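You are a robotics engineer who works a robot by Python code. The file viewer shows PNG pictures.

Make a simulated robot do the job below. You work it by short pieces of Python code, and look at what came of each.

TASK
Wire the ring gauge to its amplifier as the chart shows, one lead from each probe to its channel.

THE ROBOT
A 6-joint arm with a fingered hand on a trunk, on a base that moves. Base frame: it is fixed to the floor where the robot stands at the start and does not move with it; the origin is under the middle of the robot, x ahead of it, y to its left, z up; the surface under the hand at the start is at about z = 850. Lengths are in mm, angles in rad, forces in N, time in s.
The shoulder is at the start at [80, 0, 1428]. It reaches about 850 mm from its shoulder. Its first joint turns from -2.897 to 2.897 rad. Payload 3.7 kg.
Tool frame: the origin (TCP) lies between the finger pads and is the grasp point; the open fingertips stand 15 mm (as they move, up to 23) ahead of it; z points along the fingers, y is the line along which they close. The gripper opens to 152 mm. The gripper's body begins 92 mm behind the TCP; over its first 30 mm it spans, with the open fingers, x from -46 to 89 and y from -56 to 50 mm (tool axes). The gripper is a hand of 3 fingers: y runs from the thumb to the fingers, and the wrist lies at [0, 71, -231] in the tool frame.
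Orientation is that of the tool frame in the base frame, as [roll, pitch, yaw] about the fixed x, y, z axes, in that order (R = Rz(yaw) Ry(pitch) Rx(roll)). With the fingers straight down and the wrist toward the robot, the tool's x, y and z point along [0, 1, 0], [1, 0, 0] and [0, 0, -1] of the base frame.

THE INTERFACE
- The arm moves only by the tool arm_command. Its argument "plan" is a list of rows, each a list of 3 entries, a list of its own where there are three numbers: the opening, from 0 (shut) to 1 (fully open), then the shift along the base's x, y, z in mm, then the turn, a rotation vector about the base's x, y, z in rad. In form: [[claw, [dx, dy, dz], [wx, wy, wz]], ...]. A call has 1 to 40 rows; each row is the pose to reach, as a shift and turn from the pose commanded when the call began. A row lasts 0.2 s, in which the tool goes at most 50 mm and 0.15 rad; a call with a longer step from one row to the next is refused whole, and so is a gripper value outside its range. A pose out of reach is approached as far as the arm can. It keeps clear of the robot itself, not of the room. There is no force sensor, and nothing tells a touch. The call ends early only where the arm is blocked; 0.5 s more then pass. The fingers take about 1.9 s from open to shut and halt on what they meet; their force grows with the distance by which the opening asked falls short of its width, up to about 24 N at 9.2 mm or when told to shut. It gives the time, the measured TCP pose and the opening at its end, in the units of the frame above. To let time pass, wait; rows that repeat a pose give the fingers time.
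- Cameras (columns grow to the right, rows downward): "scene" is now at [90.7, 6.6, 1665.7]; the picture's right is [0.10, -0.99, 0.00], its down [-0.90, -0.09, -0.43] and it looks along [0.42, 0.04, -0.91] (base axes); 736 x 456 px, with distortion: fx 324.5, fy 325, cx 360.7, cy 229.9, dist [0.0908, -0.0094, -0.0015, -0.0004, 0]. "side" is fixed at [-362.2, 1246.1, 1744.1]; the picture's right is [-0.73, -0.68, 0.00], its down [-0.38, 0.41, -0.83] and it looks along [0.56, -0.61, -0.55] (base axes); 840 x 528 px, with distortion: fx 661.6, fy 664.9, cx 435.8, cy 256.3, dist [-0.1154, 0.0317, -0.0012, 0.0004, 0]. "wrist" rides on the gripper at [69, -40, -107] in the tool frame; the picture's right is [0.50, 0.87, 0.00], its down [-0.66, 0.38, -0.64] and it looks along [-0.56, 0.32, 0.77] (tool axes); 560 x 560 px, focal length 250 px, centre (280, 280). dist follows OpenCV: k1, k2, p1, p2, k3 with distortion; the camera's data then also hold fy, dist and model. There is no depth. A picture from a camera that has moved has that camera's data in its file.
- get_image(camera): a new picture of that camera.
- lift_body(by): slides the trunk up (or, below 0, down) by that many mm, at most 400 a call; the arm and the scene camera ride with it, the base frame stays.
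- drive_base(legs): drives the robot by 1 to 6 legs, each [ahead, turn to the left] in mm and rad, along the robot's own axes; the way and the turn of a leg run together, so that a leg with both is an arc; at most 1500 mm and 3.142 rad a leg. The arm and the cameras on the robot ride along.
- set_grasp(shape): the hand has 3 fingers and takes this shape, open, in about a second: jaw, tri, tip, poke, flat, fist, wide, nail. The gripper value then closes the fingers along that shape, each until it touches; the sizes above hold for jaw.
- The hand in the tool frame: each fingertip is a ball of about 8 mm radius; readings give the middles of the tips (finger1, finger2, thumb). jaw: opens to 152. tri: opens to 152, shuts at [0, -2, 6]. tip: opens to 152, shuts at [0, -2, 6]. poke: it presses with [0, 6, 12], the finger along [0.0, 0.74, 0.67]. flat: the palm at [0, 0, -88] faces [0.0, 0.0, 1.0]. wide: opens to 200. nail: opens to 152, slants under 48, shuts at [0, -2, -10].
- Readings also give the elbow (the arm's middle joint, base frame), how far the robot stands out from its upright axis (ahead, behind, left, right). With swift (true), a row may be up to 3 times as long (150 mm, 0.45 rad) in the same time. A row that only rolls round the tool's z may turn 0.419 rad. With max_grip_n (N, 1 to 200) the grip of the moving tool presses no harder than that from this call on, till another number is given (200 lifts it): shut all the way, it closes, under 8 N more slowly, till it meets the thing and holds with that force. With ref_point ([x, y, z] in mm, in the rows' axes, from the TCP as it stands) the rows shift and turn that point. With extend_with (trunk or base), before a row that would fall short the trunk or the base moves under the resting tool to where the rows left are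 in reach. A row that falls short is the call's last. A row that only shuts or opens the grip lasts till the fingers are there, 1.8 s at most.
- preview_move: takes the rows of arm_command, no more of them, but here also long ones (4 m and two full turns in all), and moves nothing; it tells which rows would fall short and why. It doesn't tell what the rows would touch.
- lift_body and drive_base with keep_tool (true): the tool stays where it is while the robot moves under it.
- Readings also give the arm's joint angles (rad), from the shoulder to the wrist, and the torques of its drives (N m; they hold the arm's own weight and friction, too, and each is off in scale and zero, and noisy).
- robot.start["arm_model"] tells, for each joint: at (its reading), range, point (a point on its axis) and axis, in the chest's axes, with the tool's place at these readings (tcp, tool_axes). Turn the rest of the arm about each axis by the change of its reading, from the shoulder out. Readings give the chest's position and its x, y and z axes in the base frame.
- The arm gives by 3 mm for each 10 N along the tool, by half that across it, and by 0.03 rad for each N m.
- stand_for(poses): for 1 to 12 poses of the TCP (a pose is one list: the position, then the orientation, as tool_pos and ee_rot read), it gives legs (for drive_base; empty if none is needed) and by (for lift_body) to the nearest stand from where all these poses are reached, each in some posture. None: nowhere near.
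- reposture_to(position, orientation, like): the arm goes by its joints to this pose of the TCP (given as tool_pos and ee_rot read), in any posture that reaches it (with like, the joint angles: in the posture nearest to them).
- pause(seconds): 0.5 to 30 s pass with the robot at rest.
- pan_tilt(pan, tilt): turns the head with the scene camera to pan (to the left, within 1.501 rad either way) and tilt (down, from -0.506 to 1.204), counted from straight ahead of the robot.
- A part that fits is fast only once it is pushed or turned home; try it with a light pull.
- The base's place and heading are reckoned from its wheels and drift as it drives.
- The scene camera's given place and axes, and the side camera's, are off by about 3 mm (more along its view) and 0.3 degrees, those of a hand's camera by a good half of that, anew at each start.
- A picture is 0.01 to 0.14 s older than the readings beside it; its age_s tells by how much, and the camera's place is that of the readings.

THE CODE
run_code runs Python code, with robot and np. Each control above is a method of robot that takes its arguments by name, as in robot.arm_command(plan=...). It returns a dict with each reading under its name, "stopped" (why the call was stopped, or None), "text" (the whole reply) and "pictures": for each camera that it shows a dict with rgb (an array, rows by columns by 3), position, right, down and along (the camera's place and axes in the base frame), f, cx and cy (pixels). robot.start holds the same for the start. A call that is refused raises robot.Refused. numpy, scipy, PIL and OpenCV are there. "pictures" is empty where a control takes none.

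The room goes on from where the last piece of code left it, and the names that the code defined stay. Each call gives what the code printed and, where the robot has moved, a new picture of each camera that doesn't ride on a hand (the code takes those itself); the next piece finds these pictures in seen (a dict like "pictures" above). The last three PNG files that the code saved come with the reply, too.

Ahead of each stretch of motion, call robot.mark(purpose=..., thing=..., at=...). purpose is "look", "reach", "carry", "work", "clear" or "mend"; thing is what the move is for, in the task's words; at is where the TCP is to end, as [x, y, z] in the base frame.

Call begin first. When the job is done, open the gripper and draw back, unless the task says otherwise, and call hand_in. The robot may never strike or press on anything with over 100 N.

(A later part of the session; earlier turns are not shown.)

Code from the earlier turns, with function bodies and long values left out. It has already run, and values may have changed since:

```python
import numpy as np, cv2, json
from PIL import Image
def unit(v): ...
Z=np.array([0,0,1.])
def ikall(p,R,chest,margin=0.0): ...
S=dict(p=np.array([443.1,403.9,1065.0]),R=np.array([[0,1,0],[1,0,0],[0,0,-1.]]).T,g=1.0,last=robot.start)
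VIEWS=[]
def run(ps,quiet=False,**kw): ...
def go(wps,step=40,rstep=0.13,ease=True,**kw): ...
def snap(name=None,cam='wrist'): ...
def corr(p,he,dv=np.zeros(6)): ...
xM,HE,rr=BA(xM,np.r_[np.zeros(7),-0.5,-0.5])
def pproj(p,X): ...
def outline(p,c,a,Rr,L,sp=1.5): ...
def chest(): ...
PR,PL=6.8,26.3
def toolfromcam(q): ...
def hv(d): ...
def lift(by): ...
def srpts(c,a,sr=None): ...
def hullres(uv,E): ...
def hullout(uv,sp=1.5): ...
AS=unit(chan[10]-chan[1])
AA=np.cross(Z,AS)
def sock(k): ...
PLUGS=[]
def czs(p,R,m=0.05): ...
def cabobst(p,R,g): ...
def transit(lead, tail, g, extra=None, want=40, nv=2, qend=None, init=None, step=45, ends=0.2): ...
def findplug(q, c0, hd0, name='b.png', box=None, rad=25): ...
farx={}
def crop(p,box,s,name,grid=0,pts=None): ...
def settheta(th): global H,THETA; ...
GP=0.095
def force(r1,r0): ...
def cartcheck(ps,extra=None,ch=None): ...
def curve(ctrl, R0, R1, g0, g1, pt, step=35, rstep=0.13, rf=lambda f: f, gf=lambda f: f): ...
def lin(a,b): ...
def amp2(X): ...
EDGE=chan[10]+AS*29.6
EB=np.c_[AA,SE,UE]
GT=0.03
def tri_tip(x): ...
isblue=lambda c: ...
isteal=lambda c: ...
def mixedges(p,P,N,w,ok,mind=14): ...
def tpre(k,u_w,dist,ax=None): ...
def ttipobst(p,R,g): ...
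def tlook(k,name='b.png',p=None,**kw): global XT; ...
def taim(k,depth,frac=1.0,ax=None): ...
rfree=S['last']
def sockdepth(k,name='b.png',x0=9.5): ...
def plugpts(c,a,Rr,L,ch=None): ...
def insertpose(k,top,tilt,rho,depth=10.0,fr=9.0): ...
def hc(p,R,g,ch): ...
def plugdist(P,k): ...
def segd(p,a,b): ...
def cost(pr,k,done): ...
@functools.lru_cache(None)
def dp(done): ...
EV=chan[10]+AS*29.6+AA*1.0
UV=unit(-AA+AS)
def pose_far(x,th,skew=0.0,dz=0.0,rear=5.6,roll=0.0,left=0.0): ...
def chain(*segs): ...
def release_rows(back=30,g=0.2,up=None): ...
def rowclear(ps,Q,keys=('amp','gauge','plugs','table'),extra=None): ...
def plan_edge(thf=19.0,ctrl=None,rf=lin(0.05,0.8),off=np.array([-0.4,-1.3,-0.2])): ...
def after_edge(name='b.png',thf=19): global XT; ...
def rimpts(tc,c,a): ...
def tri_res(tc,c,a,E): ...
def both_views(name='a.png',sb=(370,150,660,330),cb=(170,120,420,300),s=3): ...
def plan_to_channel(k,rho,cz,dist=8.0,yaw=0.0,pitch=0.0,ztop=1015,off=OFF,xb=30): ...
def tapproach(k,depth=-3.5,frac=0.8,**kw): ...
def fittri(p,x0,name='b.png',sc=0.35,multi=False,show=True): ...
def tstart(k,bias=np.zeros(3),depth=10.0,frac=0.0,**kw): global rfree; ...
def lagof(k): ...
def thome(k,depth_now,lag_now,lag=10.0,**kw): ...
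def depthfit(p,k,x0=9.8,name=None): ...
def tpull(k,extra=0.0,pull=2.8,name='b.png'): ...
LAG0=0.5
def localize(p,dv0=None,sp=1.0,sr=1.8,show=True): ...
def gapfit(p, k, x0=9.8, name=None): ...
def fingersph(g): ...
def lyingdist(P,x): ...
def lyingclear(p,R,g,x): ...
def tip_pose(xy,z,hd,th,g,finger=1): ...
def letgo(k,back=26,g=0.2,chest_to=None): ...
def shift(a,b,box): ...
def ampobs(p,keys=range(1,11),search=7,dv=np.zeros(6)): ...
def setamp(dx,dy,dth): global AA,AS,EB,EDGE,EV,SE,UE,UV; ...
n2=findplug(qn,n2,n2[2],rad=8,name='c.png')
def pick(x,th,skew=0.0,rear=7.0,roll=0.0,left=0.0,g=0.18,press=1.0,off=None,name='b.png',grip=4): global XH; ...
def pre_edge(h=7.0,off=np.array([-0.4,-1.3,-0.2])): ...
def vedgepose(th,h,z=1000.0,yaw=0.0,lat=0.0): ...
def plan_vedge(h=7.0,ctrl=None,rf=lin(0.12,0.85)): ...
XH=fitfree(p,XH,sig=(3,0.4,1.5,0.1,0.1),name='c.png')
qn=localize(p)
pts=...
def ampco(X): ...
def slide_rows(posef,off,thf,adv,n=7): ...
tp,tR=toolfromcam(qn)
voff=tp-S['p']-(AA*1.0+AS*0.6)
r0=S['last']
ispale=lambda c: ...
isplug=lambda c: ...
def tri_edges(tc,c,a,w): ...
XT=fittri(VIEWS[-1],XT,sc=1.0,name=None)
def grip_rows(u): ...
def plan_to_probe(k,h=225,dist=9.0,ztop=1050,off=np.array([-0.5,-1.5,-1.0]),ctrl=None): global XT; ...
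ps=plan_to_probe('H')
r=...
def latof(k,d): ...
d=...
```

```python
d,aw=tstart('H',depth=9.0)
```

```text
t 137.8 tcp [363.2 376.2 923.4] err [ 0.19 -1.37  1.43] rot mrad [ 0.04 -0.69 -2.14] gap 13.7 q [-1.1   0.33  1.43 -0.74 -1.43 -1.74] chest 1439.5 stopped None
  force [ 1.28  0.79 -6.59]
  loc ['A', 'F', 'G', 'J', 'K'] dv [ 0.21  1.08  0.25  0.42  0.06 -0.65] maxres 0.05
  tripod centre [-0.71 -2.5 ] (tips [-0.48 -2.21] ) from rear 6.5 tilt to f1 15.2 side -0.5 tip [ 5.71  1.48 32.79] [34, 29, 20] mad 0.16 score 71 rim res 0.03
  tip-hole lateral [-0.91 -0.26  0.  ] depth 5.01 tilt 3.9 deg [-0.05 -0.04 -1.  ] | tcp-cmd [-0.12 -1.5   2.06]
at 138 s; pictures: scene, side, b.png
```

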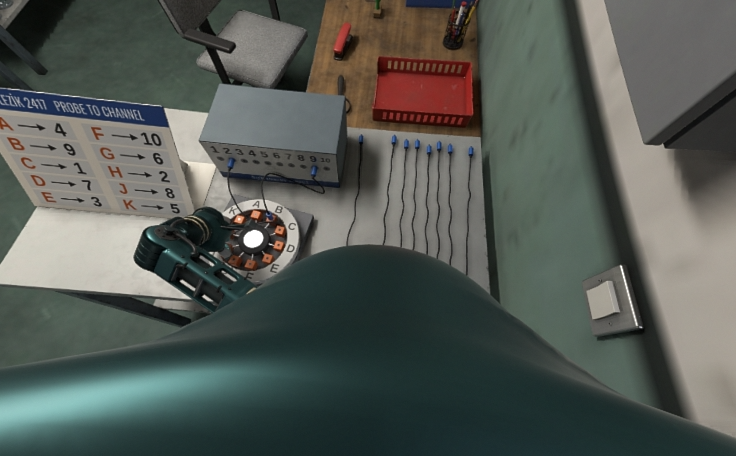

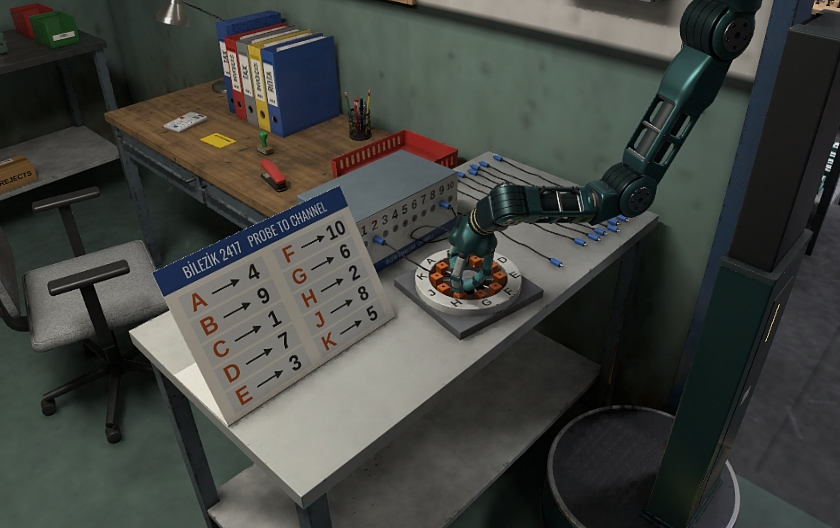

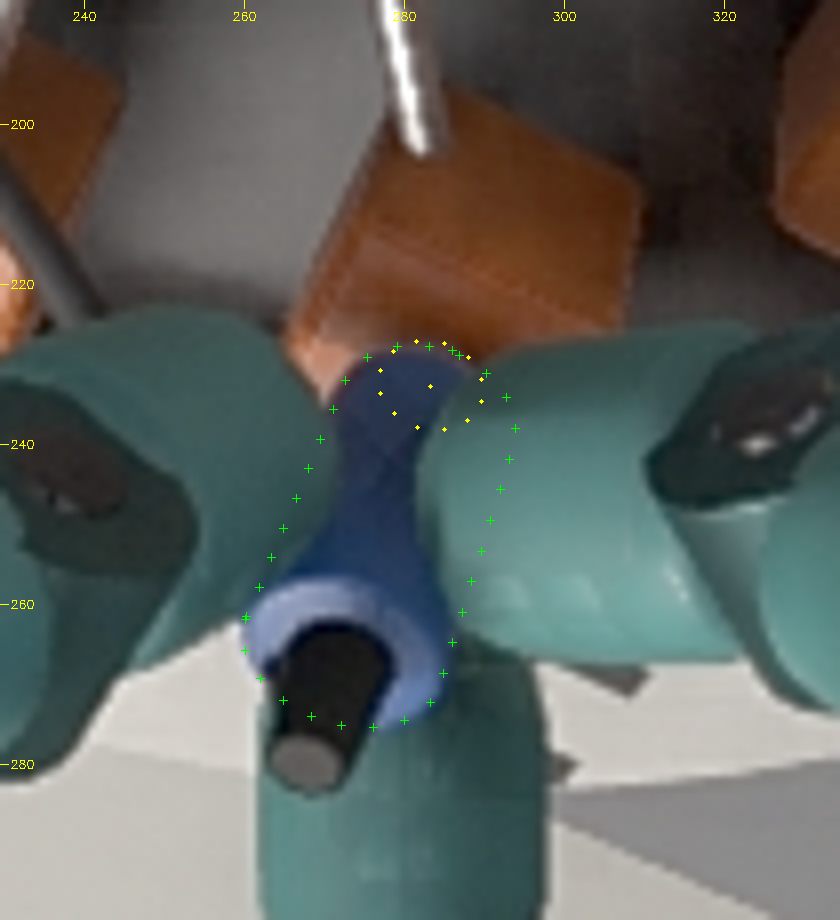

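```python
import inspect
print('LAG0',LAG0)
robot.mark(purpose='work',thing='push plug into probe H',at=(S['p']+[-1.2,-1,-9]).tolist())
c,ax=sock('H')
r=go([(S['p']+np.array([-1.2,-1.0,0])+ax*(10-5.0+8-3.3),S['R'],GT)],step=4.2,ease=False); print(force(r,rfree)); print('lag',(S['p']-np.array(r['tool_pos']))@ax)
tlook('H',multi=True)
p=snap(); localize(p); depthfit(p,'H')
```

```text
LAG0 0.5
t 138.6 tcp [363.6 374.9 918.5] err [ 1.79 -1.67  6.23] rot mrad [ 1.01 -5.   -1.81] gap 14.2 q [-1.1   0.33  1.41 -0.75 -1.42 -1.72] chest 1439.5 stopped None
[  0.92   1.56 -10.57]
lag 6.227466422050384
  loc ['A', 'F', 'G', 'J', 'K'] dv [-0.49  0.98  0.    0.47  0.06  0.6 ] maxres 0.04
  tripod centre [-0.91 -2.61] (tips [-0.48 -2.21] ) from rear 6.9 tilt to f1 12.8 side -0.4 tip [ 4.46  0.71 32.69] [39, 19, 20] mad 0.11 score 68 rim res -0.08
  tip-hole lateral [-0.51  0.7   0.  ] depth 10.56 tilt 1.4 deg [-0.02 -0.01 -1.  ] | tcp-cmd [ 0.33 -0.57  5.81]
  loc ['A', 'F', 'G', 'J', 'K'] dv [-0.49  0.99  0.01  0.35  0.1   0.52] maxres 0.02
  socket H depth 10.30 tilt [-0.61 -1.8 ] off [0.   0.02] [22, 23, 21] mad 0.14
at 139 s; pictures: scene, side, b.png
```

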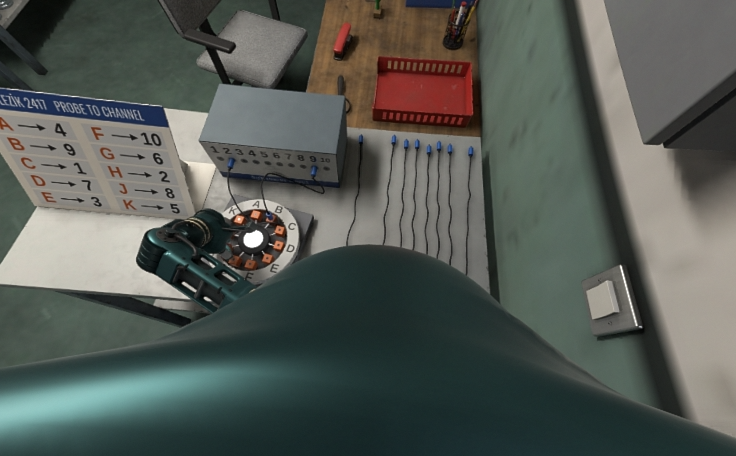

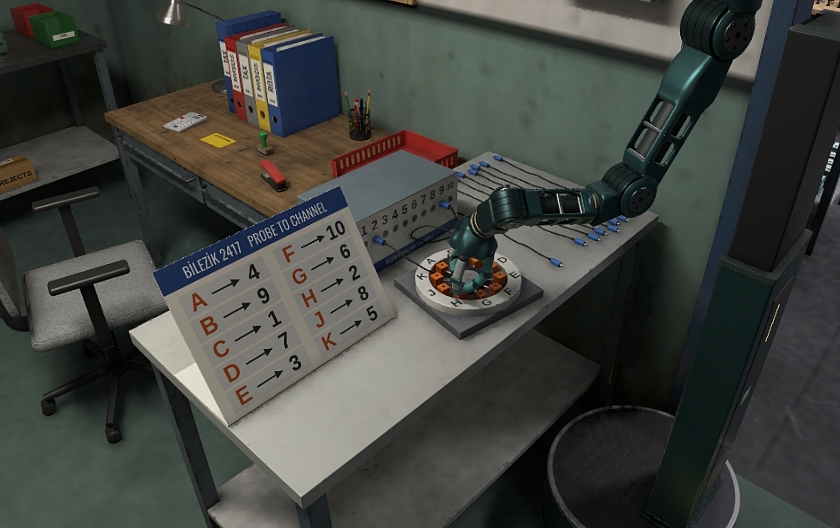

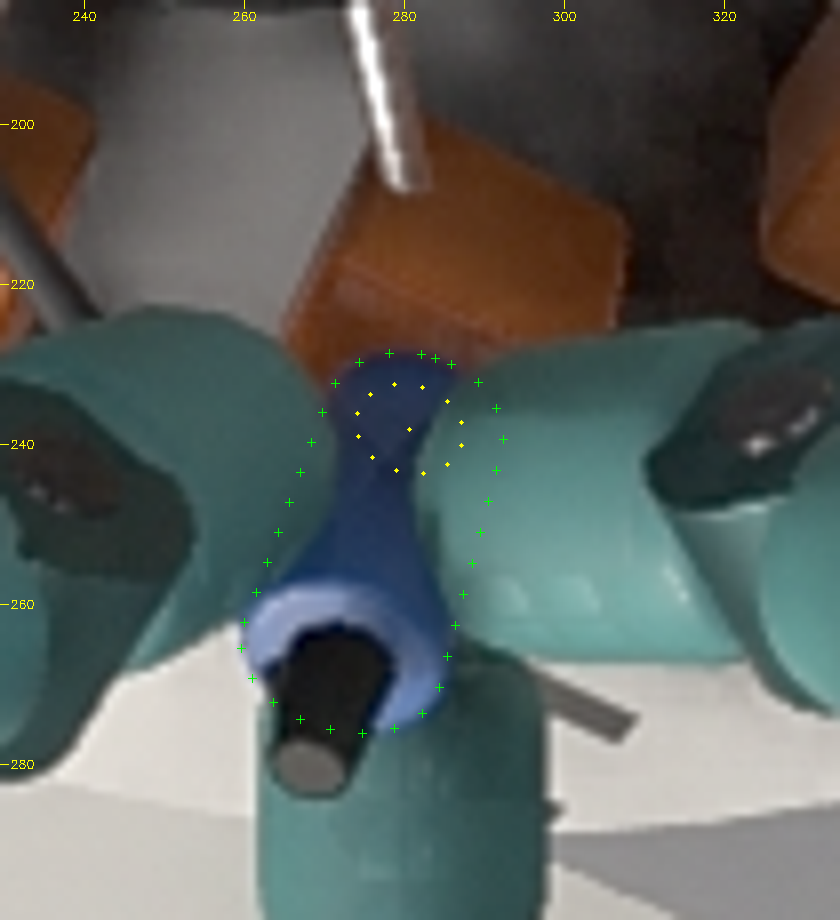

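```python
tpull('H')
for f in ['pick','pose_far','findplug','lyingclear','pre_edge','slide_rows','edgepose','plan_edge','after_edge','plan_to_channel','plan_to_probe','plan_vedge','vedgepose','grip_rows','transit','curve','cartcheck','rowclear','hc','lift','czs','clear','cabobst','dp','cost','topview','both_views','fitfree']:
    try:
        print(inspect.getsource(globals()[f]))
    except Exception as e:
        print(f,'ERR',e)
```

```text
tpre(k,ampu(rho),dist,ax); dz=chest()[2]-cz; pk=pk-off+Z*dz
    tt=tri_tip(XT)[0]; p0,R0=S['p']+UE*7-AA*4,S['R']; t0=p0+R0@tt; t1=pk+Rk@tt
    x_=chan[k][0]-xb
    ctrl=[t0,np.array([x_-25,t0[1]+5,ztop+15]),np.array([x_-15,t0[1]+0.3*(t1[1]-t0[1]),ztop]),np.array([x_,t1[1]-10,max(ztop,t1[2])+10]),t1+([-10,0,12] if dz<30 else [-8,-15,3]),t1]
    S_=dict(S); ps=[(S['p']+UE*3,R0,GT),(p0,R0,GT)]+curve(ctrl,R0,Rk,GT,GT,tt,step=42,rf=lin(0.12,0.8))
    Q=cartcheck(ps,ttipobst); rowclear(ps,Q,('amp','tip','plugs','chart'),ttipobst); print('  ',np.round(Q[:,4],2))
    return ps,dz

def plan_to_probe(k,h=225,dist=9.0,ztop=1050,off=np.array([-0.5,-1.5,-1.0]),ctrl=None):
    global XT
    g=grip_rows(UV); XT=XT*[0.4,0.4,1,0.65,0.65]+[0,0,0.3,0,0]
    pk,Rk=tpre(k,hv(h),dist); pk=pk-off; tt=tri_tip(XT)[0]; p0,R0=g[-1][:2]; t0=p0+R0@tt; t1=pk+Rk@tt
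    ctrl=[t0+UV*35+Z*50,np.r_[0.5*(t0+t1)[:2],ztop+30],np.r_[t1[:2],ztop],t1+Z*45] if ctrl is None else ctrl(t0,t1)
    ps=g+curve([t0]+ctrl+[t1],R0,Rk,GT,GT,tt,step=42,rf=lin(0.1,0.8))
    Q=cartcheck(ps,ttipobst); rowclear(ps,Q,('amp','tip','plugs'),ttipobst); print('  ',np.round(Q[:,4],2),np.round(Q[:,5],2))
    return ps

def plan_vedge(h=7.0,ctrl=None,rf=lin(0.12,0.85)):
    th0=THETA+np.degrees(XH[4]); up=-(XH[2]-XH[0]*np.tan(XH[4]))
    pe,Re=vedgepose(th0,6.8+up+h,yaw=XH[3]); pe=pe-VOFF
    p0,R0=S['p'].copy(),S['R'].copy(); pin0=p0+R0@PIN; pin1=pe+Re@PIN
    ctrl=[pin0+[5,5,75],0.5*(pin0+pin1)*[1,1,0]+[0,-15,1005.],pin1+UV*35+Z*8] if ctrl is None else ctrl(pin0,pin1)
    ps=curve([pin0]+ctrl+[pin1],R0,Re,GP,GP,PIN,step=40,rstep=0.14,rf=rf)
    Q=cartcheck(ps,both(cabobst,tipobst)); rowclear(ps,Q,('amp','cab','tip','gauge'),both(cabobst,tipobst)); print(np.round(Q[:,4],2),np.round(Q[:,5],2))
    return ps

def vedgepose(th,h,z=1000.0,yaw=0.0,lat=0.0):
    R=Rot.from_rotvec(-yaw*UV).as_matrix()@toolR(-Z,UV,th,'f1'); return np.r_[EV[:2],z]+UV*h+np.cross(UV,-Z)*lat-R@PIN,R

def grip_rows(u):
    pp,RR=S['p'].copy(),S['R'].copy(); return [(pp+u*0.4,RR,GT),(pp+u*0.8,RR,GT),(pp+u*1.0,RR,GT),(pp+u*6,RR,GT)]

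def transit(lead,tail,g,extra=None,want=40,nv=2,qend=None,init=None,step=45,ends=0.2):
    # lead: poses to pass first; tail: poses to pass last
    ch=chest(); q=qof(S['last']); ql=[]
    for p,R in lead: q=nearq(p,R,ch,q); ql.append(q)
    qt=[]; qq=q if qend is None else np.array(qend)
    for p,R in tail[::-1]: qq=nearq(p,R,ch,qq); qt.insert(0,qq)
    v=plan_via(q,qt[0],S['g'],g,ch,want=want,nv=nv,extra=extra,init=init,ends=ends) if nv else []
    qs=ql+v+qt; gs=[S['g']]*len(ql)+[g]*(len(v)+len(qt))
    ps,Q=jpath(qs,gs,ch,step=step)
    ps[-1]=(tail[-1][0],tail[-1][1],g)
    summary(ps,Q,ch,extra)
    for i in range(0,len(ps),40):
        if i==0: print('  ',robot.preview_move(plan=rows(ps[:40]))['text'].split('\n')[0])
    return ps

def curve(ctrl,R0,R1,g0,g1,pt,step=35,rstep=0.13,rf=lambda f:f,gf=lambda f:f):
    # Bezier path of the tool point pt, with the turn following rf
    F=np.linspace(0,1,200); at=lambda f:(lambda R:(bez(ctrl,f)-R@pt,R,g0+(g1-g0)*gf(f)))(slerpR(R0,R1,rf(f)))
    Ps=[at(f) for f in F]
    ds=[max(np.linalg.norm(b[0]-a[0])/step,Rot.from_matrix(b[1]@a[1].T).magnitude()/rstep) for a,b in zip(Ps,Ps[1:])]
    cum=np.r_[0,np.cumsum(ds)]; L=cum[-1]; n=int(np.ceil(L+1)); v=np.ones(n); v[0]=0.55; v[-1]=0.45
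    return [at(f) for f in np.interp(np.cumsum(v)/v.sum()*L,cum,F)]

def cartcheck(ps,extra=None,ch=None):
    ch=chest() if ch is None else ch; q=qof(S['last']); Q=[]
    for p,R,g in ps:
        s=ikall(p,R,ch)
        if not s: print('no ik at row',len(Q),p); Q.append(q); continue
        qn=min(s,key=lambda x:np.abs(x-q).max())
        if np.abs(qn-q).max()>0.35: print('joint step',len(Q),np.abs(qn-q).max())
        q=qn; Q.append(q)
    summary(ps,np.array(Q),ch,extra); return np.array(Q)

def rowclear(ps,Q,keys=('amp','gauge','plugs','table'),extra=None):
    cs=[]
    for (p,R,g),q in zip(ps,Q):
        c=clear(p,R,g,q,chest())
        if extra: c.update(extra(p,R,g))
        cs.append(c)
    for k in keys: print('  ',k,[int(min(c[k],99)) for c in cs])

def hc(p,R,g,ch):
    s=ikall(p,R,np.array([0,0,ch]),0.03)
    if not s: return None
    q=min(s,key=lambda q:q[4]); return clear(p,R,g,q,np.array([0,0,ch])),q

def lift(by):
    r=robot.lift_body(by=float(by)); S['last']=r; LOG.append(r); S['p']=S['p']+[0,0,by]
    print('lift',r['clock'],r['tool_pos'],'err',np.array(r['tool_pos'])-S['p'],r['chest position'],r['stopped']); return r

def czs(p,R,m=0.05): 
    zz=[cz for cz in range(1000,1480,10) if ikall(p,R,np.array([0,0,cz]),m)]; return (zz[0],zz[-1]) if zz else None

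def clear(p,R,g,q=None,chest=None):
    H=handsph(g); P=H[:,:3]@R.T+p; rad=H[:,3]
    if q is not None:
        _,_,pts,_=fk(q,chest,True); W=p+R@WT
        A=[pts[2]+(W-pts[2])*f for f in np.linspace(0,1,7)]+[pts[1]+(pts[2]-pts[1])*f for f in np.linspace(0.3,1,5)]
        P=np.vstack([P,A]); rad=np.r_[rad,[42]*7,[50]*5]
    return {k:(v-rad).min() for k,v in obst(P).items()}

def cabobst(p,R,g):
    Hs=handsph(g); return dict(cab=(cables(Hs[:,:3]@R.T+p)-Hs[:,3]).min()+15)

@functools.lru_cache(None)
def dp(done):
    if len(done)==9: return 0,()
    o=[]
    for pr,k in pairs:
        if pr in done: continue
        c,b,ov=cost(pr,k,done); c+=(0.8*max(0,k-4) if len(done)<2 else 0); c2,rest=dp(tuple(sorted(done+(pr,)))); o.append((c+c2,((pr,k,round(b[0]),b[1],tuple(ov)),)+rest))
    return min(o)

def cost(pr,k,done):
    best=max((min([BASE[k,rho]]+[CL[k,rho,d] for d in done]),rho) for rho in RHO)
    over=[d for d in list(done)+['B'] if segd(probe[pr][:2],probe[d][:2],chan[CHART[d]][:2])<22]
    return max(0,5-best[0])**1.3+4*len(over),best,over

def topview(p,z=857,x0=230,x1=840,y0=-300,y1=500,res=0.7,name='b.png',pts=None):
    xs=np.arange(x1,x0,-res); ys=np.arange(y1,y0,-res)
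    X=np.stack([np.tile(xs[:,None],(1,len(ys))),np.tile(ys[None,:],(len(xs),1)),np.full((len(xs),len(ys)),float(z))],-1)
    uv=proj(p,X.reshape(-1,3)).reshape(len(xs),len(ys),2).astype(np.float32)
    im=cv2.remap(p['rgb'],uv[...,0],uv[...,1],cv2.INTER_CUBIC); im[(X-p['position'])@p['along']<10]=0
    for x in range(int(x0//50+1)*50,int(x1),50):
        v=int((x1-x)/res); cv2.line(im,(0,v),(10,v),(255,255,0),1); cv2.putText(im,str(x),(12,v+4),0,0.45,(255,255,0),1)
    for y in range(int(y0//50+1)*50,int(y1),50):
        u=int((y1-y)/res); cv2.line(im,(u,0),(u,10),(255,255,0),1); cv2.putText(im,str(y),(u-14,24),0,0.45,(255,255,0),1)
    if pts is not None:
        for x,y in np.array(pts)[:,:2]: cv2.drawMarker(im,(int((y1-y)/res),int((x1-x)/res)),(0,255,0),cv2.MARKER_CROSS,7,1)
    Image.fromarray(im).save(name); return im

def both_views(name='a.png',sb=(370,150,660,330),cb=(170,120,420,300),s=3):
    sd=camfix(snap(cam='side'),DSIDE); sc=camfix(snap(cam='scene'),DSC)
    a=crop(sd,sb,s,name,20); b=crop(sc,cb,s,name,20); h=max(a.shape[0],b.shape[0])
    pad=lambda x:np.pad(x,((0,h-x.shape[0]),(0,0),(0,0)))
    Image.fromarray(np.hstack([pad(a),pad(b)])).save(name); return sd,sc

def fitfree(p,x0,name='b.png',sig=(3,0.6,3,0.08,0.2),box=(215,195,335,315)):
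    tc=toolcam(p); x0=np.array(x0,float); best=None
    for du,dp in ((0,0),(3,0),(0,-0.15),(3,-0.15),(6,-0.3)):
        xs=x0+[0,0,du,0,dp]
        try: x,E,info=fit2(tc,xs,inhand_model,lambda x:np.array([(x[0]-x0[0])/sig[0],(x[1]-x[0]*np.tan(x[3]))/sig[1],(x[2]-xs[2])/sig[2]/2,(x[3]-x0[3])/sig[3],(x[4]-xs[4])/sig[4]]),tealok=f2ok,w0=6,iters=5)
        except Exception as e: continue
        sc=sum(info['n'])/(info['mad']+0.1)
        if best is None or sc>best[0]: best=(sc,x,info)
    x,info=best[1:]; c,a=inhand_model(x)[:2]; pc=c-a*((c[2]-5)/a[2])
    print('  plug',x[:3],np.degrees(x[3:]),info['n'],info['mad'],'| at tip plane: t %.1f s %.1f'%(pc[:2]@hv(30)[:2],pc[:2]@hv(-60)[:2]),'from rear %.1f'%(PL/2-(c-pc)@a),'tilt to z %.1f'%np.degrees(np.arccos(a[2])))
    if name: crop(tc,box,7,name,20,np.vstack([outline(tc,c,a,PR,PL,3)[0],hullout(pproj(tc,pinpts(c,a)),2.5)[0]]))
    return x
at 139 s; pictures: scene, side, b.png
```

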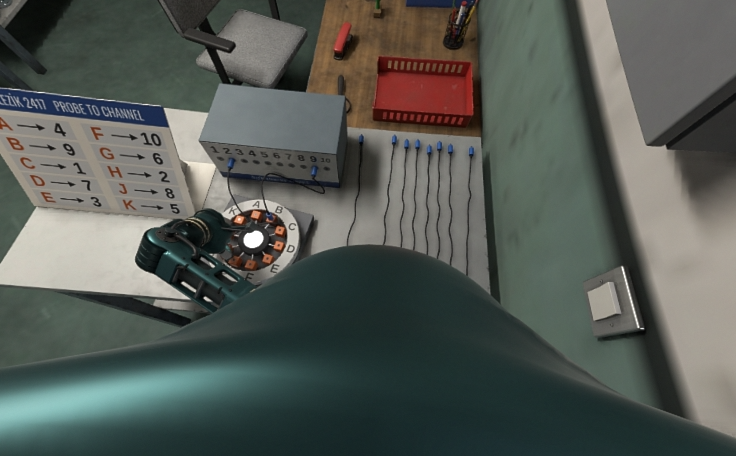

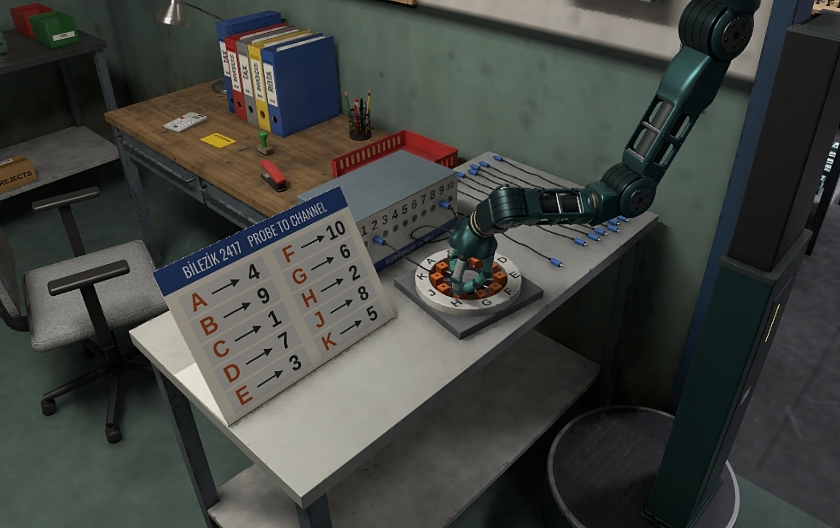

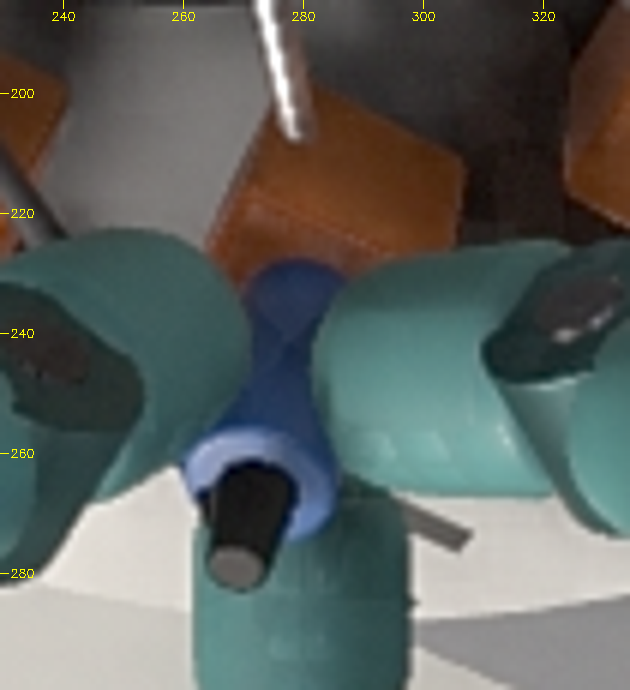

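```python
r=S['last']; c,ax=sock('H'); print(force(r,rfree),'lag',(S['p']-np.array(r['tool_pos']))@ax)
p=snap(); localize(p); depthfit(p,'H')
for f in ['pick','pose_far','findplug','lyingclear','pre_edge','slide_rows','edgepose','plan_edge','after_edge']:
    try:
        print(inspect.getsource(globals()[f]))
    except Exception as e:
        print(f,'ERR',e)
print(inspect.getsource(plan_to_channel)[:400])
```

```text
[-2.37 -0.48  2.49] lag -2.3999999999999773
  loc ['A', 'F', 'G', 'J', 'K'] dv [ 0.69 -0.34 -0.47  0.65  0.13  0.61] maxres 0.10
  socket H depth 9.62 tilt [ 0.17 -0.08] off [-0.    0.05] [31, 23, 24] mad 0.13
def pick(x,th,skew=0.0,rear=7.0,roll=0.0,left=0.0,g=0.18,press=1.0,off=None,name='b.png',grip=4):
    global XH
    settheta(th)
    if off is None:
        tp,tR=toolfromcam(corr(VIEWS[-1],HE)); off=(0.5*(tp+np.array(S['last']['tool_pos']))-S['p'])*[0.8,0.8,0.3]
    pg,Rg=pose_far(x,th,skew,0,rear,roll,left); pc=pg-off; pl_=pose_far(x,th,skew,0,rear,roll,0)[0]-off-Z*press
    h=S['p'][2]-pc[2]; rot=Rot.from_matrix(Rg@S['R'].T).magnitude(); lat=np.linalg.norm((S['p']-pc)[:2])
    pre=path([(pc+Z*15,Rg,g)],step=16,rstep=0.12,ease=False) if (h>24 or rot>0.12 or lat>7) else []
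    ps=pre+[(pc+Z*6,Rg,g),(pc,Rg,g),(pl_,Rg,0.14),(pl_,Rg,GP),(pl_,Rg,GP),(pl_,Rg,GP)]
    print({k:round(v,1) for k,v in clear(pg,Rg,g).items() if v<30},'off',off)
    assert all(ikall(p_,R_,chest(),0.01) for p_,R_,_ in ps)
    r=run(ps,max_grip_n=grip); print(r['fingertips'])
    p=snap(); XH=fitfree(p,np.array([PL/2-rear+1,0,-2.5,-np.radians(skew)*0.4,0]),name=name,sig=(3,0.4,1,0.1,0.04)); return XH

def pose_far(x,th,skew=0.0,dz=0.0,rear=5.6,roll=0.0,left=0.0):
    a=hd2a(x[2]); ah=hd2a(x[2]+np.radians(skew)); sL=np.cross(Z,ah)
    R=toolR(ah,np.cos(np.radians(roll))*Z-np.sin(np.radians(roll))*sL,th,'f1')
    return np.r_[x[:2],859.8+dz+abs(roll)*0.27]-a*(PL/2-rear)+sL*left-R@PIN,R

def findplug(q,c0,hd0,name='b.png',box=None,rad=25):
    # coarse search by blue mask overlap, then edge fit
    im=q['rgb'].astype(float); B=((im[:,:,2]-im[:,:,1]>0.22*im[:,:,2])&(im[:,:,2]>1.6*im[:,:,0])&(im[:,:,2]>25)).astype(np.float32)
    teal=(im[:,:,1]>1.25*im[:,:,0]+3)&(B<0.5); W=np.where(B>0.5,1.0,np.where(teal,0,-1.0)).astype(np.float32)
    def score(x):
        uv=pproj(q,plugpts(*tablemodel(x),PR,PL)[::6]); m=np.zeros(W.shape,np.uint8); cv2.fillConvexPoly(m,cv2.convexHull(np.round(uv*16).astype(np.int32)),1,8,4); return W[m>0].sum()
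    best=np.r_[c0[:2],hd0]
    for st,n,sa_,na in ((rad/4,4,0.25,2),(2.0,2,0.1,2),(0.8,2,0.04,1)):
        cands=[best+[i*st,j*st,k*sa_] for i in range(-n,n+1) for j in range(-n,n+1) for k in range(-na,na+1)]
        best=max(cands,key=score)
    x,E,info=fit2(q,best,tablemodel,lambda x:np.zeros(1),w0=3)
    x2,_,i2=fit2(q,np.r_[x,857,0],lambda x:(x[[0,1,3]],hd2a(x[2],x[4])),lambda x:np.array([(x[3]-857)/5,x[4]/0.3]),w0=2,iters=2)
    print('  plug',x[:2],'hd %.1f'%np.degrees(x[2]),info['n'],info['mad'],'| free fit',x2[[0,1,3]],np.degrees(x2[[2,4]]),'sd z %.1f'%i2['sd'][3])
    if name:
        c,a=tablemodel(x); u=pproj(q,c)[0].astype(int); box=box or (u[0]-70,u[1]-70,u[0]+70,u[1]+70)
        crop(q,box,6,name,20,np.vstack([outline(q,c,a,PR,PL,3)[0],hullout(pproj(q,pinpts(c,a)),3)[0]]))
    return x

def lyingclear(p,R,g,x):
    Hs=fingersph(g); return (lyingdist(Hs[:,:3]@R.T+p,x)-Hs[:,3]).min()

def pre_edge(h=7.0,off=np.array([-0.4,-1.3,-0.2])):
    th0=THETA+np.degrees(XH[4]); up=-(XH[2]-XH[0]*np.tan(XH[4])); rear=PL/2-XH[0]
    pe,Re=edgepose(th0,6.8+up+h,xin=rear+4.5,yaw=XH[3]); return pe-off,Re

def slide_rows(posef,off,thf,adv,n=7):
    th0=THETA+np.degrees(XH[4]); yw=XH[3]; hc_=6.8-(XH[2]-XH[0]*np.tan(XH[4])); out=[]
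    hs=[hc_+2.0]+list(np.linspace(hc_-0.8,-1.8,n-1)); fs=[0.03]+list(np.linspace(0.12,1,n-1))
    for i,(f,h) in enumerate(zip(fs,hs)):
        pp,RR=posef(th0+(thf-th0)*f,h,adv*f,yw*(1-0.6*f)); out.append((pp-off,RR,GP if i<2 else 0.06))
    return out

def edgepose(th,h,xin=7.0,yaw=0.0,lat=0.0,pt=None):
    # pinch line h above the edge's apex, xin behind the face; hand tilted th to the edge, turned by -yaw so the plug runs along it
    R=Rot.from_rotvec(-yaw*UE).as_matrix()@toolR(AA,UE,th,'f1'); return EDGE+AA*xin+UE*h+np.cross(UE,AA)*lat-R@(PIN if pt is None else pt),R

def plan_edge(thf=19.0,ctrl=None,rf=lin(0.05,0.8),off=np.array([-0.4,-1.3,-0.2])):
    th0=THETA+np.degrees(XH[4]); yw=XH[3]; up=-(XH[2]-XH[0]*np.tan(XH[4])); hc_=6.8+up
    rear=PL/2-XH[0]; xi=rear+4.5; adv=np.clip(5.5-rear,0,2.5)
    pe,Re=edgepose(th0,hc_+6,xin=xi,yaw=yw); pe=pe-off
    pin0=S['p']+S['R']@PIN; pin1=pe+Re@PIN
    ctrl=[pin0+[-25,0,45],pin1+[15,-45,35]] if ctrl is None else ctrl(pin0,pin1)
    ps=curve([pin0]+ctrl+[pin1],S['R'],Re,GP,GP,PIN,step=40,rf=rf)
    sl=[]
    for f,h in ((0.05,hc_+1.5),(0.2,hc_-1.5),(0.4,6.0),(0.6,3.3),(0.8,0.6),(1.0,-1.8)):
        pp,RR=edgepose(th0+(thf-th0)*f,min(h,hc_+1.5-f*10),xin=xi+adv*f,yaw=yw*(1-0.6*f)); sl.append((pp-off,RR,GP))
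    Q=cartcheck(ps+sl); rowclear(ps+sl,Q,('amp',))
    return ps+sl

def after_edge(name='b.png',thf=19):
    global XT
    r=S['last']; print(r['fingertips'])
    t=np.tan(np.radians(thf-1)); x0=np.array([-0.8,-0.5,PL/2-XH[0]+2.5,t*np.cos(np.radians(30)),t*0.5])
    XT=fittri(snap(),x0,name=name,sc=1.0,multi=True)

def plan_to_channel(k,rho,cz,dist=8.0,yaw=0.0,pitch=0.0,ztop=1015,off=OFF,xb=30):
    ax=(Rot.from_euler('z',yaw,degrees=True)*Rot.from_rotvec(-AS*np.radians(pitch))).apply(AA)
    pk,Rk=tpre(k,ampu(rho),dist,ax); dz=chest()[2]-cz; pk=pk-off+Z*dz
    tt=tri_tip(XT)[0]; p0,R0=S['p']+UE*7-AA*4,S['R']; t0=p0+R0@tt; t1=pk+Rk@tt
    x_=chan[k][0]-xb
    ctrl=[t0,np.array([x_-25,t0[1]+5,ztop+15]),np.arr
at 139 s; pictures: none, as the robot has not moved
```

```python
PLUGS.append('H')
print(farx[2] if 2 in farx else farx, n2)
x=np.array([778.7,51,0.0])
settheta(33)
for skew in (10,14,17,20,24):
  for roll in (0,4,8):
    pg,Rg=pose_far(x,33,skew,0,7.2,roll)
    zz=czs(pg,Rg)
    c,q=hc(pg,Rg,0.18,min(zz[1],1320))
    print(skew,roll,zz,{k:round(v,1) for k,v in c.items() if v<30},np.round(q,2), 'nb4 %.1f'%lyingclear(pg,Rg,0.18,np.array([791.5,-33,0])))
```

```text
[778.54  52.06  -0.01] [303.58  81.07   3.12]
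10 0 (1000, 1310) {'table': np.float64(-3.2), 'amp': np.float64(-12.6)} [ 0.07  0.91  0.39  0.85 -1.06  0.15] nb4 33.9
10 4 (1000, 1300) {'table': np.float64(-3.5), 'amp': np.float64(-4.9)} [ 0.09  0.92  0.41  0.9  -1.12  0.16] nb4 33.3
10 8 (1000, 1290) {'table': np.float64(-3.9), 'amp': np.float64(3.1)} [ 0.11  0.93  0.4   0.96 -1.16  0.16] nb4 32.9
14 0 (1000, 1290) {'table': np.float64(-3.2), 'amp': np.float64(-6.7)} [ 0.09  0.91  0.47  0.83 -1.18  0.15] nb4 30.8
14 4 (1000, 1280) {'table': np.float64(-3.5), 'amp': np.float64(0.9)} [ 0.11  0.93  0.45  0.89 -1.22  0.15] nb4 30.0
14 8 (1000, 1270) {'table': np.float64(-3.9), 'amp': np.float64(8.8)} [ 0.13  0.96  0.41  0.95 -1.25  0.14] nb4 29.4
17 0 (1000, 1280) {'table': np.float64(-3.2), 'amp': np.float64(-2.0)} [ 0.11  0.95  0.43  0.83 -1.22  0.1 ] nb4 28.3
17 4 (1000, 1270) {'table': np.float64(-3.5), 'amp': np.float64(5.4)} [ 0.13  0.99  0.37  0.9  -1.25  0.08] nb4 27.4
17 8 (1000, 1250) {'table': np.float64(-3.9), 'amp': np.float64(13.2)} [ 0.14  0.98  0.44  0.94 -1.34  0.15] nb4 26.6
20 0 (1000, 1270) {'table': np.float64(-3.2), 'amp': np.float64(2.7)} [ 0.12  1.01  0.34  0.84 -1.25  0.03] nb4 25.7
20 4 (1000, 1250) {'table': np.float64(-3.5), 'amp': np.float64(10.1)} [ 0.14  1.    0.41  0.88 -1.34  0.09] nb4 24.6
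20 8 (1000, 1230) {'table': np.float64(-3.9), 'amp': np.float64(17.7)} [ 0.15  1.02  0.44  0.93 -1.41  0.14] nb4 23.7
24 0 (1000, 1240) {'table': np.float64(-3.2), 'amp': np.float64(9.3)} [ 0.13  1.01  0.44  0.82 -1.39  0.06] nb4 22.1
24 4 (1000, 1220) {'table': np.float64(-3.5), 'amp': np.float64(16.4)} [ 0.15  1.05  0.44  0.87 -1.45  0.09] nb4 20.8
24 8 (1000, 1200) {'table': np.float64(-3.9), 'amp': np.float64(23.8)} [ 0.17  1.09  0.41  0.93 -1.49  0.12] nb4 19.7
at 139 s; pictures: none, as the robot has not moved
```

```python
run(letgo('H',back=30),max_grip_n=6)
p=snap(); localize(p)
try: depthfit(p,'H')
except Exception as e: print(e)
Image.fromarray(p['rgb']).resize((1120,1120),Image.BICUBIC).save('b.png')
```

```text
t 140.9 tcp [358.  370.8 948.7] err [-0.64 -2.58 -0.53] rot mrad [-1.17  2.67 -1.64] gap 31.6 q [-1.11  0.32  1.54 -0.74 -1.51 -1.81] chest 1439.8 stopped None
  loc ['A', 'F', 'G', 'J', 'K'] dv [-0.86  0.46  1.32  0.64  0.26  0.29] maxres 0.04
  socket H depth 9.45 tilt [ 0.05 -0.47] off [0.02 0.04] [65, 16, 9] mad 0.17
at 141 s; pictures: scene, side, b.png
```

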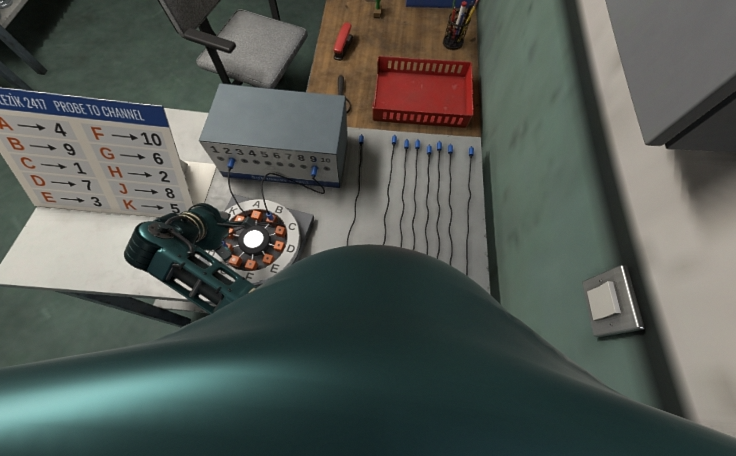

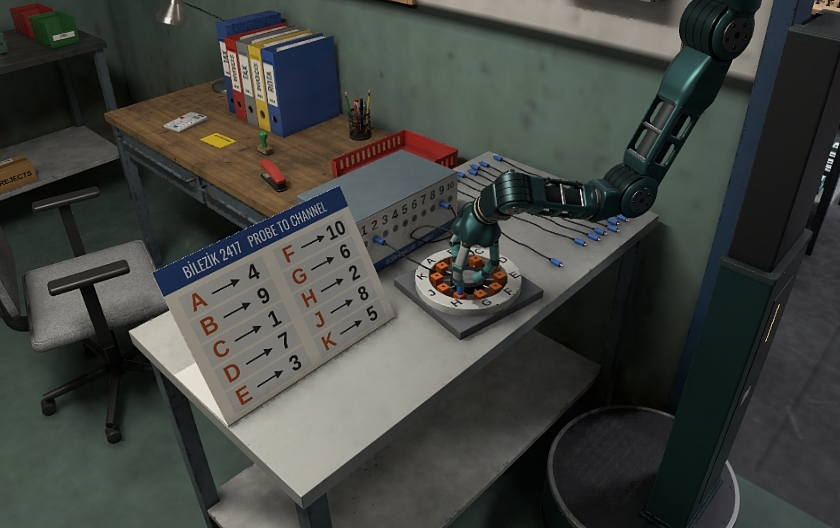

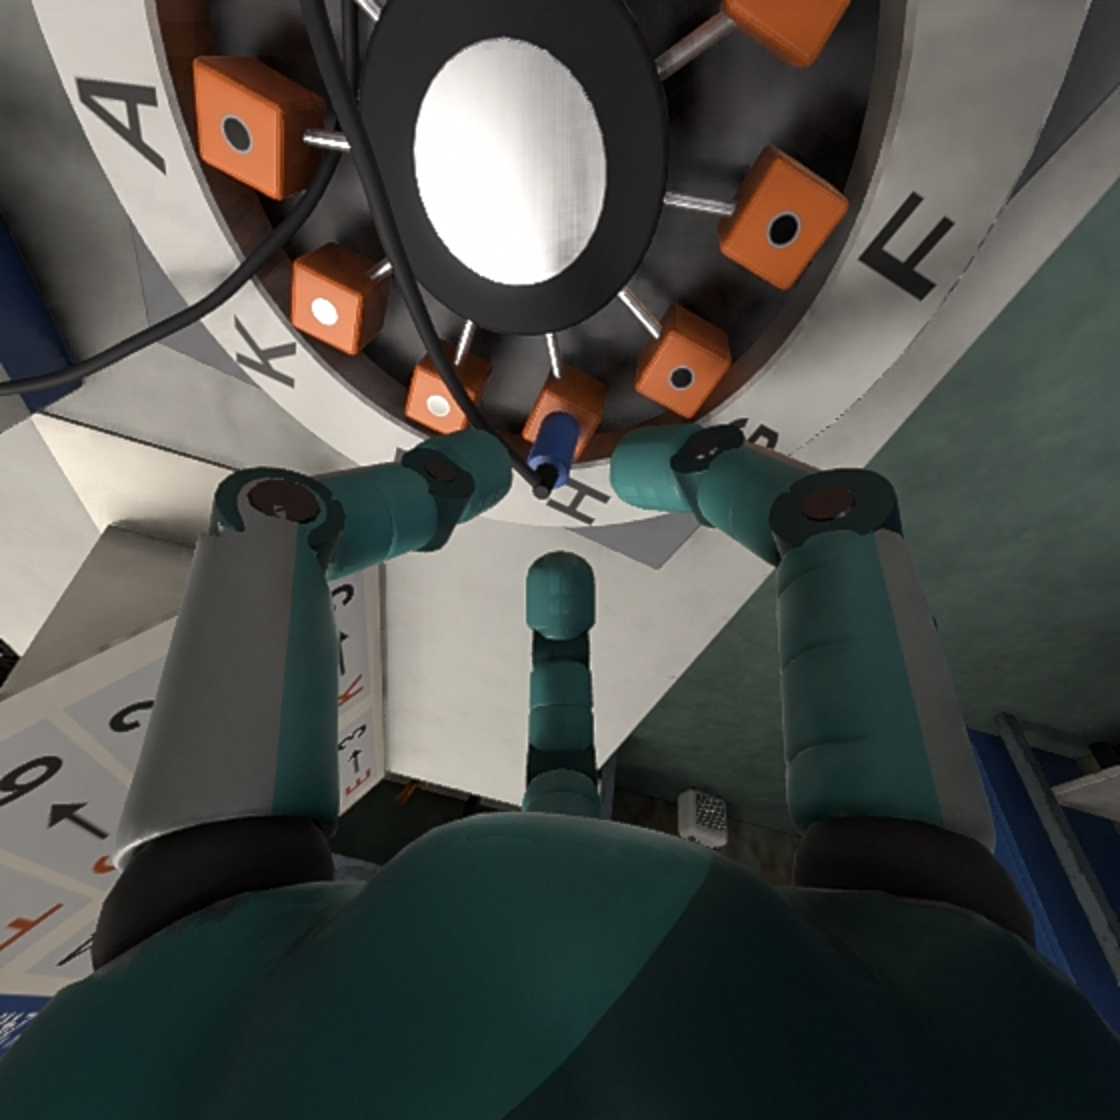

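```python
def plan_far(x,skew,roll,rear,cz,lead,dzp=22,side=0.0,want=30,nv=2,th=33,g=0.18):
    settheta(th)
    pp,Rp=pose_far(x,th,skew,dzp,rear,roll,side); dz=chest()[2]-cz
    c,q=hc(pp,Rp,g,cz); print('pre',pp,{k:round(v,1) for k,v in c.items() if v<40},np.round(q,2))
    ps=transit(lead,[(pp+Z*dz,Rp)],g,extra=cabobst,want=want,nv=nv,qend=q)
    return ps,dz
x2=np.array([778.6,51.5,0.0])
ps,dz=plan_far(x2,17,5,7.2,1260,[(S['p']+[-3,-5,35],S['R'])],side=-3)
print(len(ps),dz); print(np.round([p for p,_,_ in ps]))
```

```text
pre [774.74  48.03 893.8 ] {'table': np.float64(18.4), 'amp': np.float64(9.7)} [ 0.13  0.93  0.62  0.87 -1.39  0.24]
rows 29 min clearance {'amp': (29, 15), 'gauge': (57, 0), 'plugs': (34, 0), 'cab': (-6, 0)}
  path (357, 370, 973) (368, 358, 990) (398, 351, 999) (433, 340, 1010) (471, 324, 1023) (511, 301, 1038) (550, 273, 1053) (586, 243, 1067) (618, 214, 1073) (648, 187, 1075) (677, 159, 1076) (707, 130, 1077) (736, 99, 1078) (761, 68, 1076) (774, 48, 1073)
  q range [-1.11  0.32  0.62 -0.74 -1.95 -1.87] [ 0.13  0.93  1.66  0.87 -1.39  0.24]
   every row is in reach
29 179.79999999999995
[[ 357.  370.  973.]
 [ 358.  363.  987.]
 [ 369.  359.  991.]
 [ 383.  355.  995.]
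 [ 398.  351.  999.]
 [ 415.  347. 1004.]
 [ 434.  340. 1010.]
 [ 452.  333. 1016.]
 [ 472.  324. 1023.]
 [ 492.  314. 1031.]
 [ 512.  301. 1038.]
 [ 531.  288. 1046.]
 [ 550.  273. 1054.]
 [ 569.  258. 1062.]
 [ 586.  243. 1068.]
 [ 603.  229. 1072.]
 [ 619.  215. 1074.]
 [ 634.  201. 1075.]
 [ 648.  187. 1075.]
 [ 663.  174. 1076.]
 [ 677.  160. 1076.]
 [ 692.  145. 1077.]
 [ 708.  130. 1078.]
 [ 722.  115. 1078.]
 [ 737.   99. 1078.]
 [ 750.   84. 1078.]
 [ 761.   69. 1077.]
 [ 771.   54. 1075.]
 [ 775.   48. 1074.]]
at 141 s; pictures: scene, side
```

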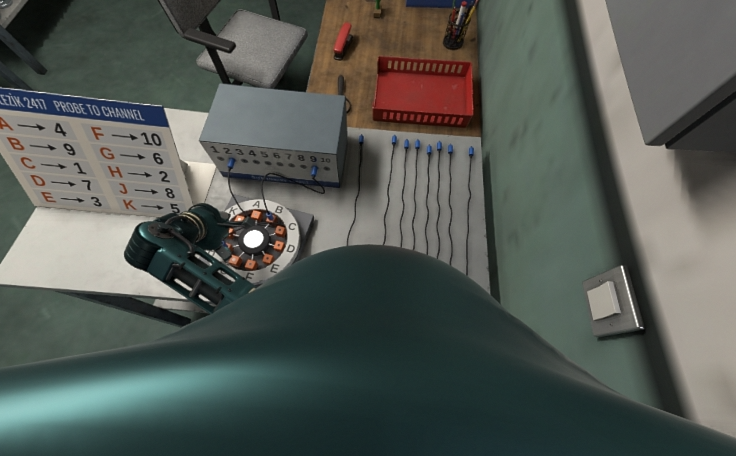

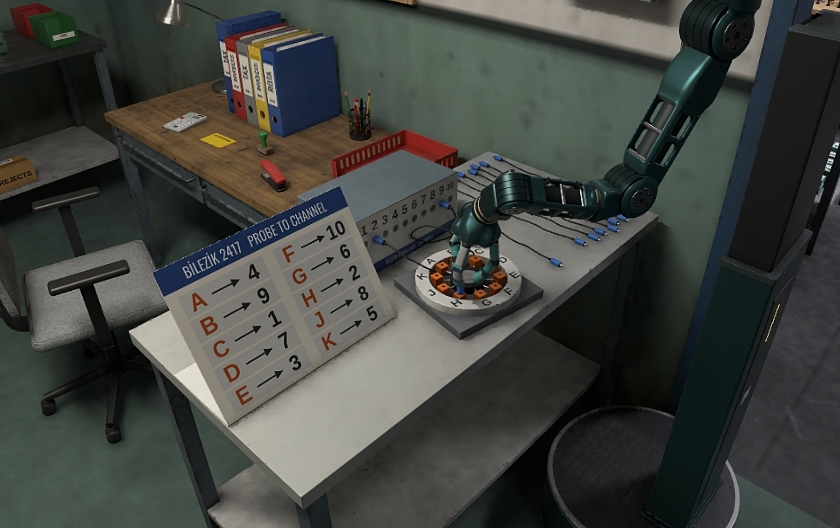

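```python
robot.mark(purpose='reach',thing='far plug of the next lead (for E to 3)',at=pose_far(x2,33,17,0,7.2,5)[0].tolist())
run(ps)
p=snap(); q=corr(p,HE)
far_corner=EB+AA*200
pts=np.vstack([EB+AA*t for t in np.linspace(0,200,11)]+[np.r_[(EB+AA*t)[:2],850] for t in np.linspace(0,200,11)])
im=crop(q,(0,0,560,560),2,'b.png',40,pproj(q,np.vstack([pts,np.r_[x2[:2],857]])))
```

```text
t 147.0 tcp [ 772.9   46.5 1071.8] err [-1.84 -1.53 -1.8 ] rot mrad [-0.21  6.23 -0.18] gap 28.4 q [ 0.14  0.92  0.63  0.87 -1.39  0.24] chest 1439.9 stopped None
Traceback (most recent call last):
  File "code165", line 5, in <module>
    pts=np.vstack([EB+AA*t for t in np.linspace(0,200,11)]+[np.r_[(EB+AA*t)[:2],850] for t in np.linspace(0,200,11)])
                                                            ~~~~~^^^^^^^^^^^^^^^^^^^
ValueError: all the input arrays must have same number of dimensions, but the array at index 0 has 2 dimension(s) and the array at index 1 has 1 dimension(s)
at 147 s; pictures: scene, side
```

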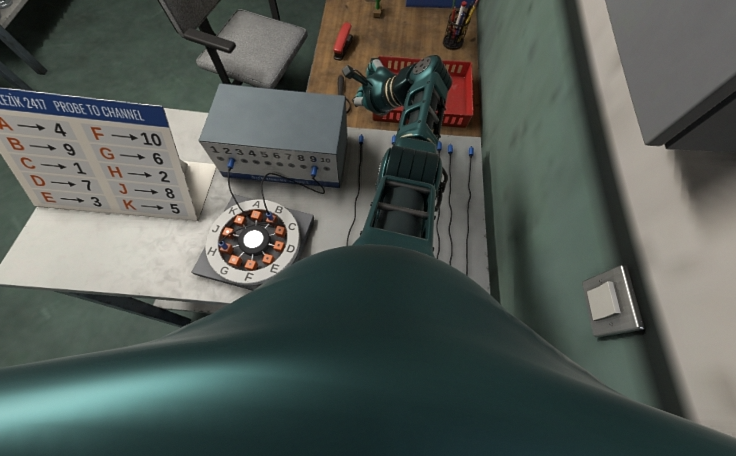

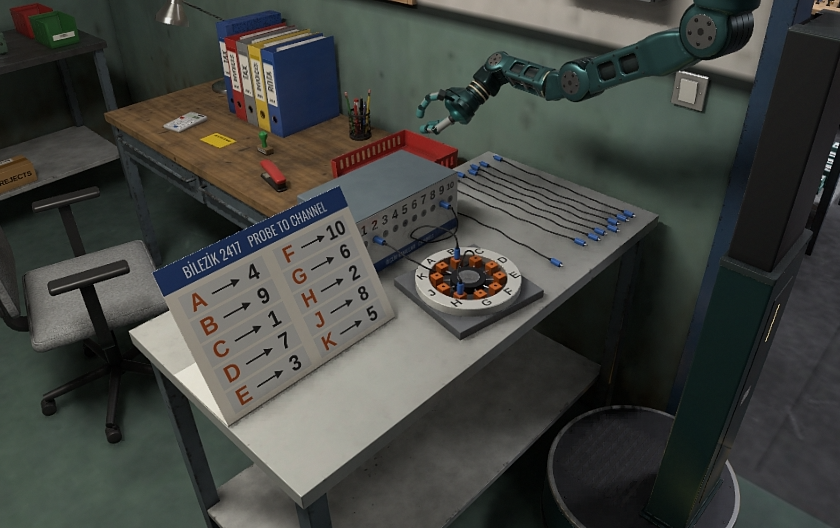

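```python
print(EB,EDGE,EV,AA,AS)
e0=np.r_[EV[:2],1009.6]
pts=np.vstack([e0+AA*t for t in np.linspace(0,200,11)]+[np.r_[(e0+AA*t)[:2],850] for t in np.linspace(0,200,11)])
im=crop(q,(0,0,560,560),2,'b.png',40,pproj(q,np.vstack([pts,np.r_[x2[:2],857]])))
```

```text
[[ 1.   -0.    0.  ]
 [ 0.    0.71 -0.71]
 [ 0.    0.71  0.71]] [ 599.48  116.04 1009.6 ] [600.48 116.04 944.36] [1. 0. 0.] [ 0. -1.  0.]
at 147 s; pictures: b.png
```

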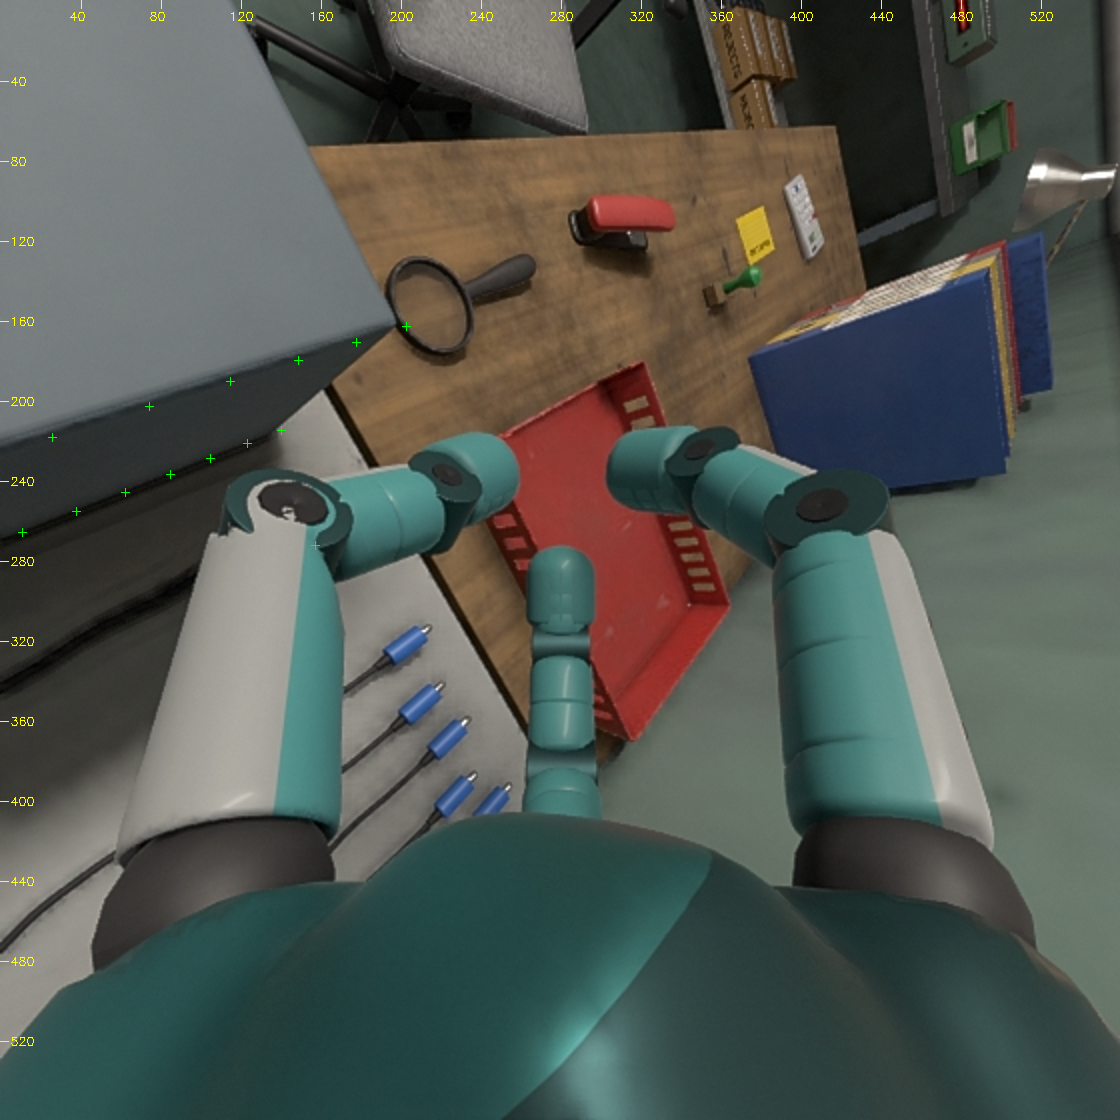

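```python
lift(-dz)
p=snap(); x2=findplug(corr(p,HE),x2,x2[2],rad=12)
```

```text
lift 149.6 [774.2, 45.7, 893.0] err [-0.54 -2.33 -0.8 ] [-0.3, -0.4, 1259.4] None
  plug [782.17  71.81] hd 0.8 (27, 0) 0.092 | free fit [778.63  72.2  860.97] [-0.2   2.87] sd z 3.2
at 150 s; pictures: scene, side, b.png
```

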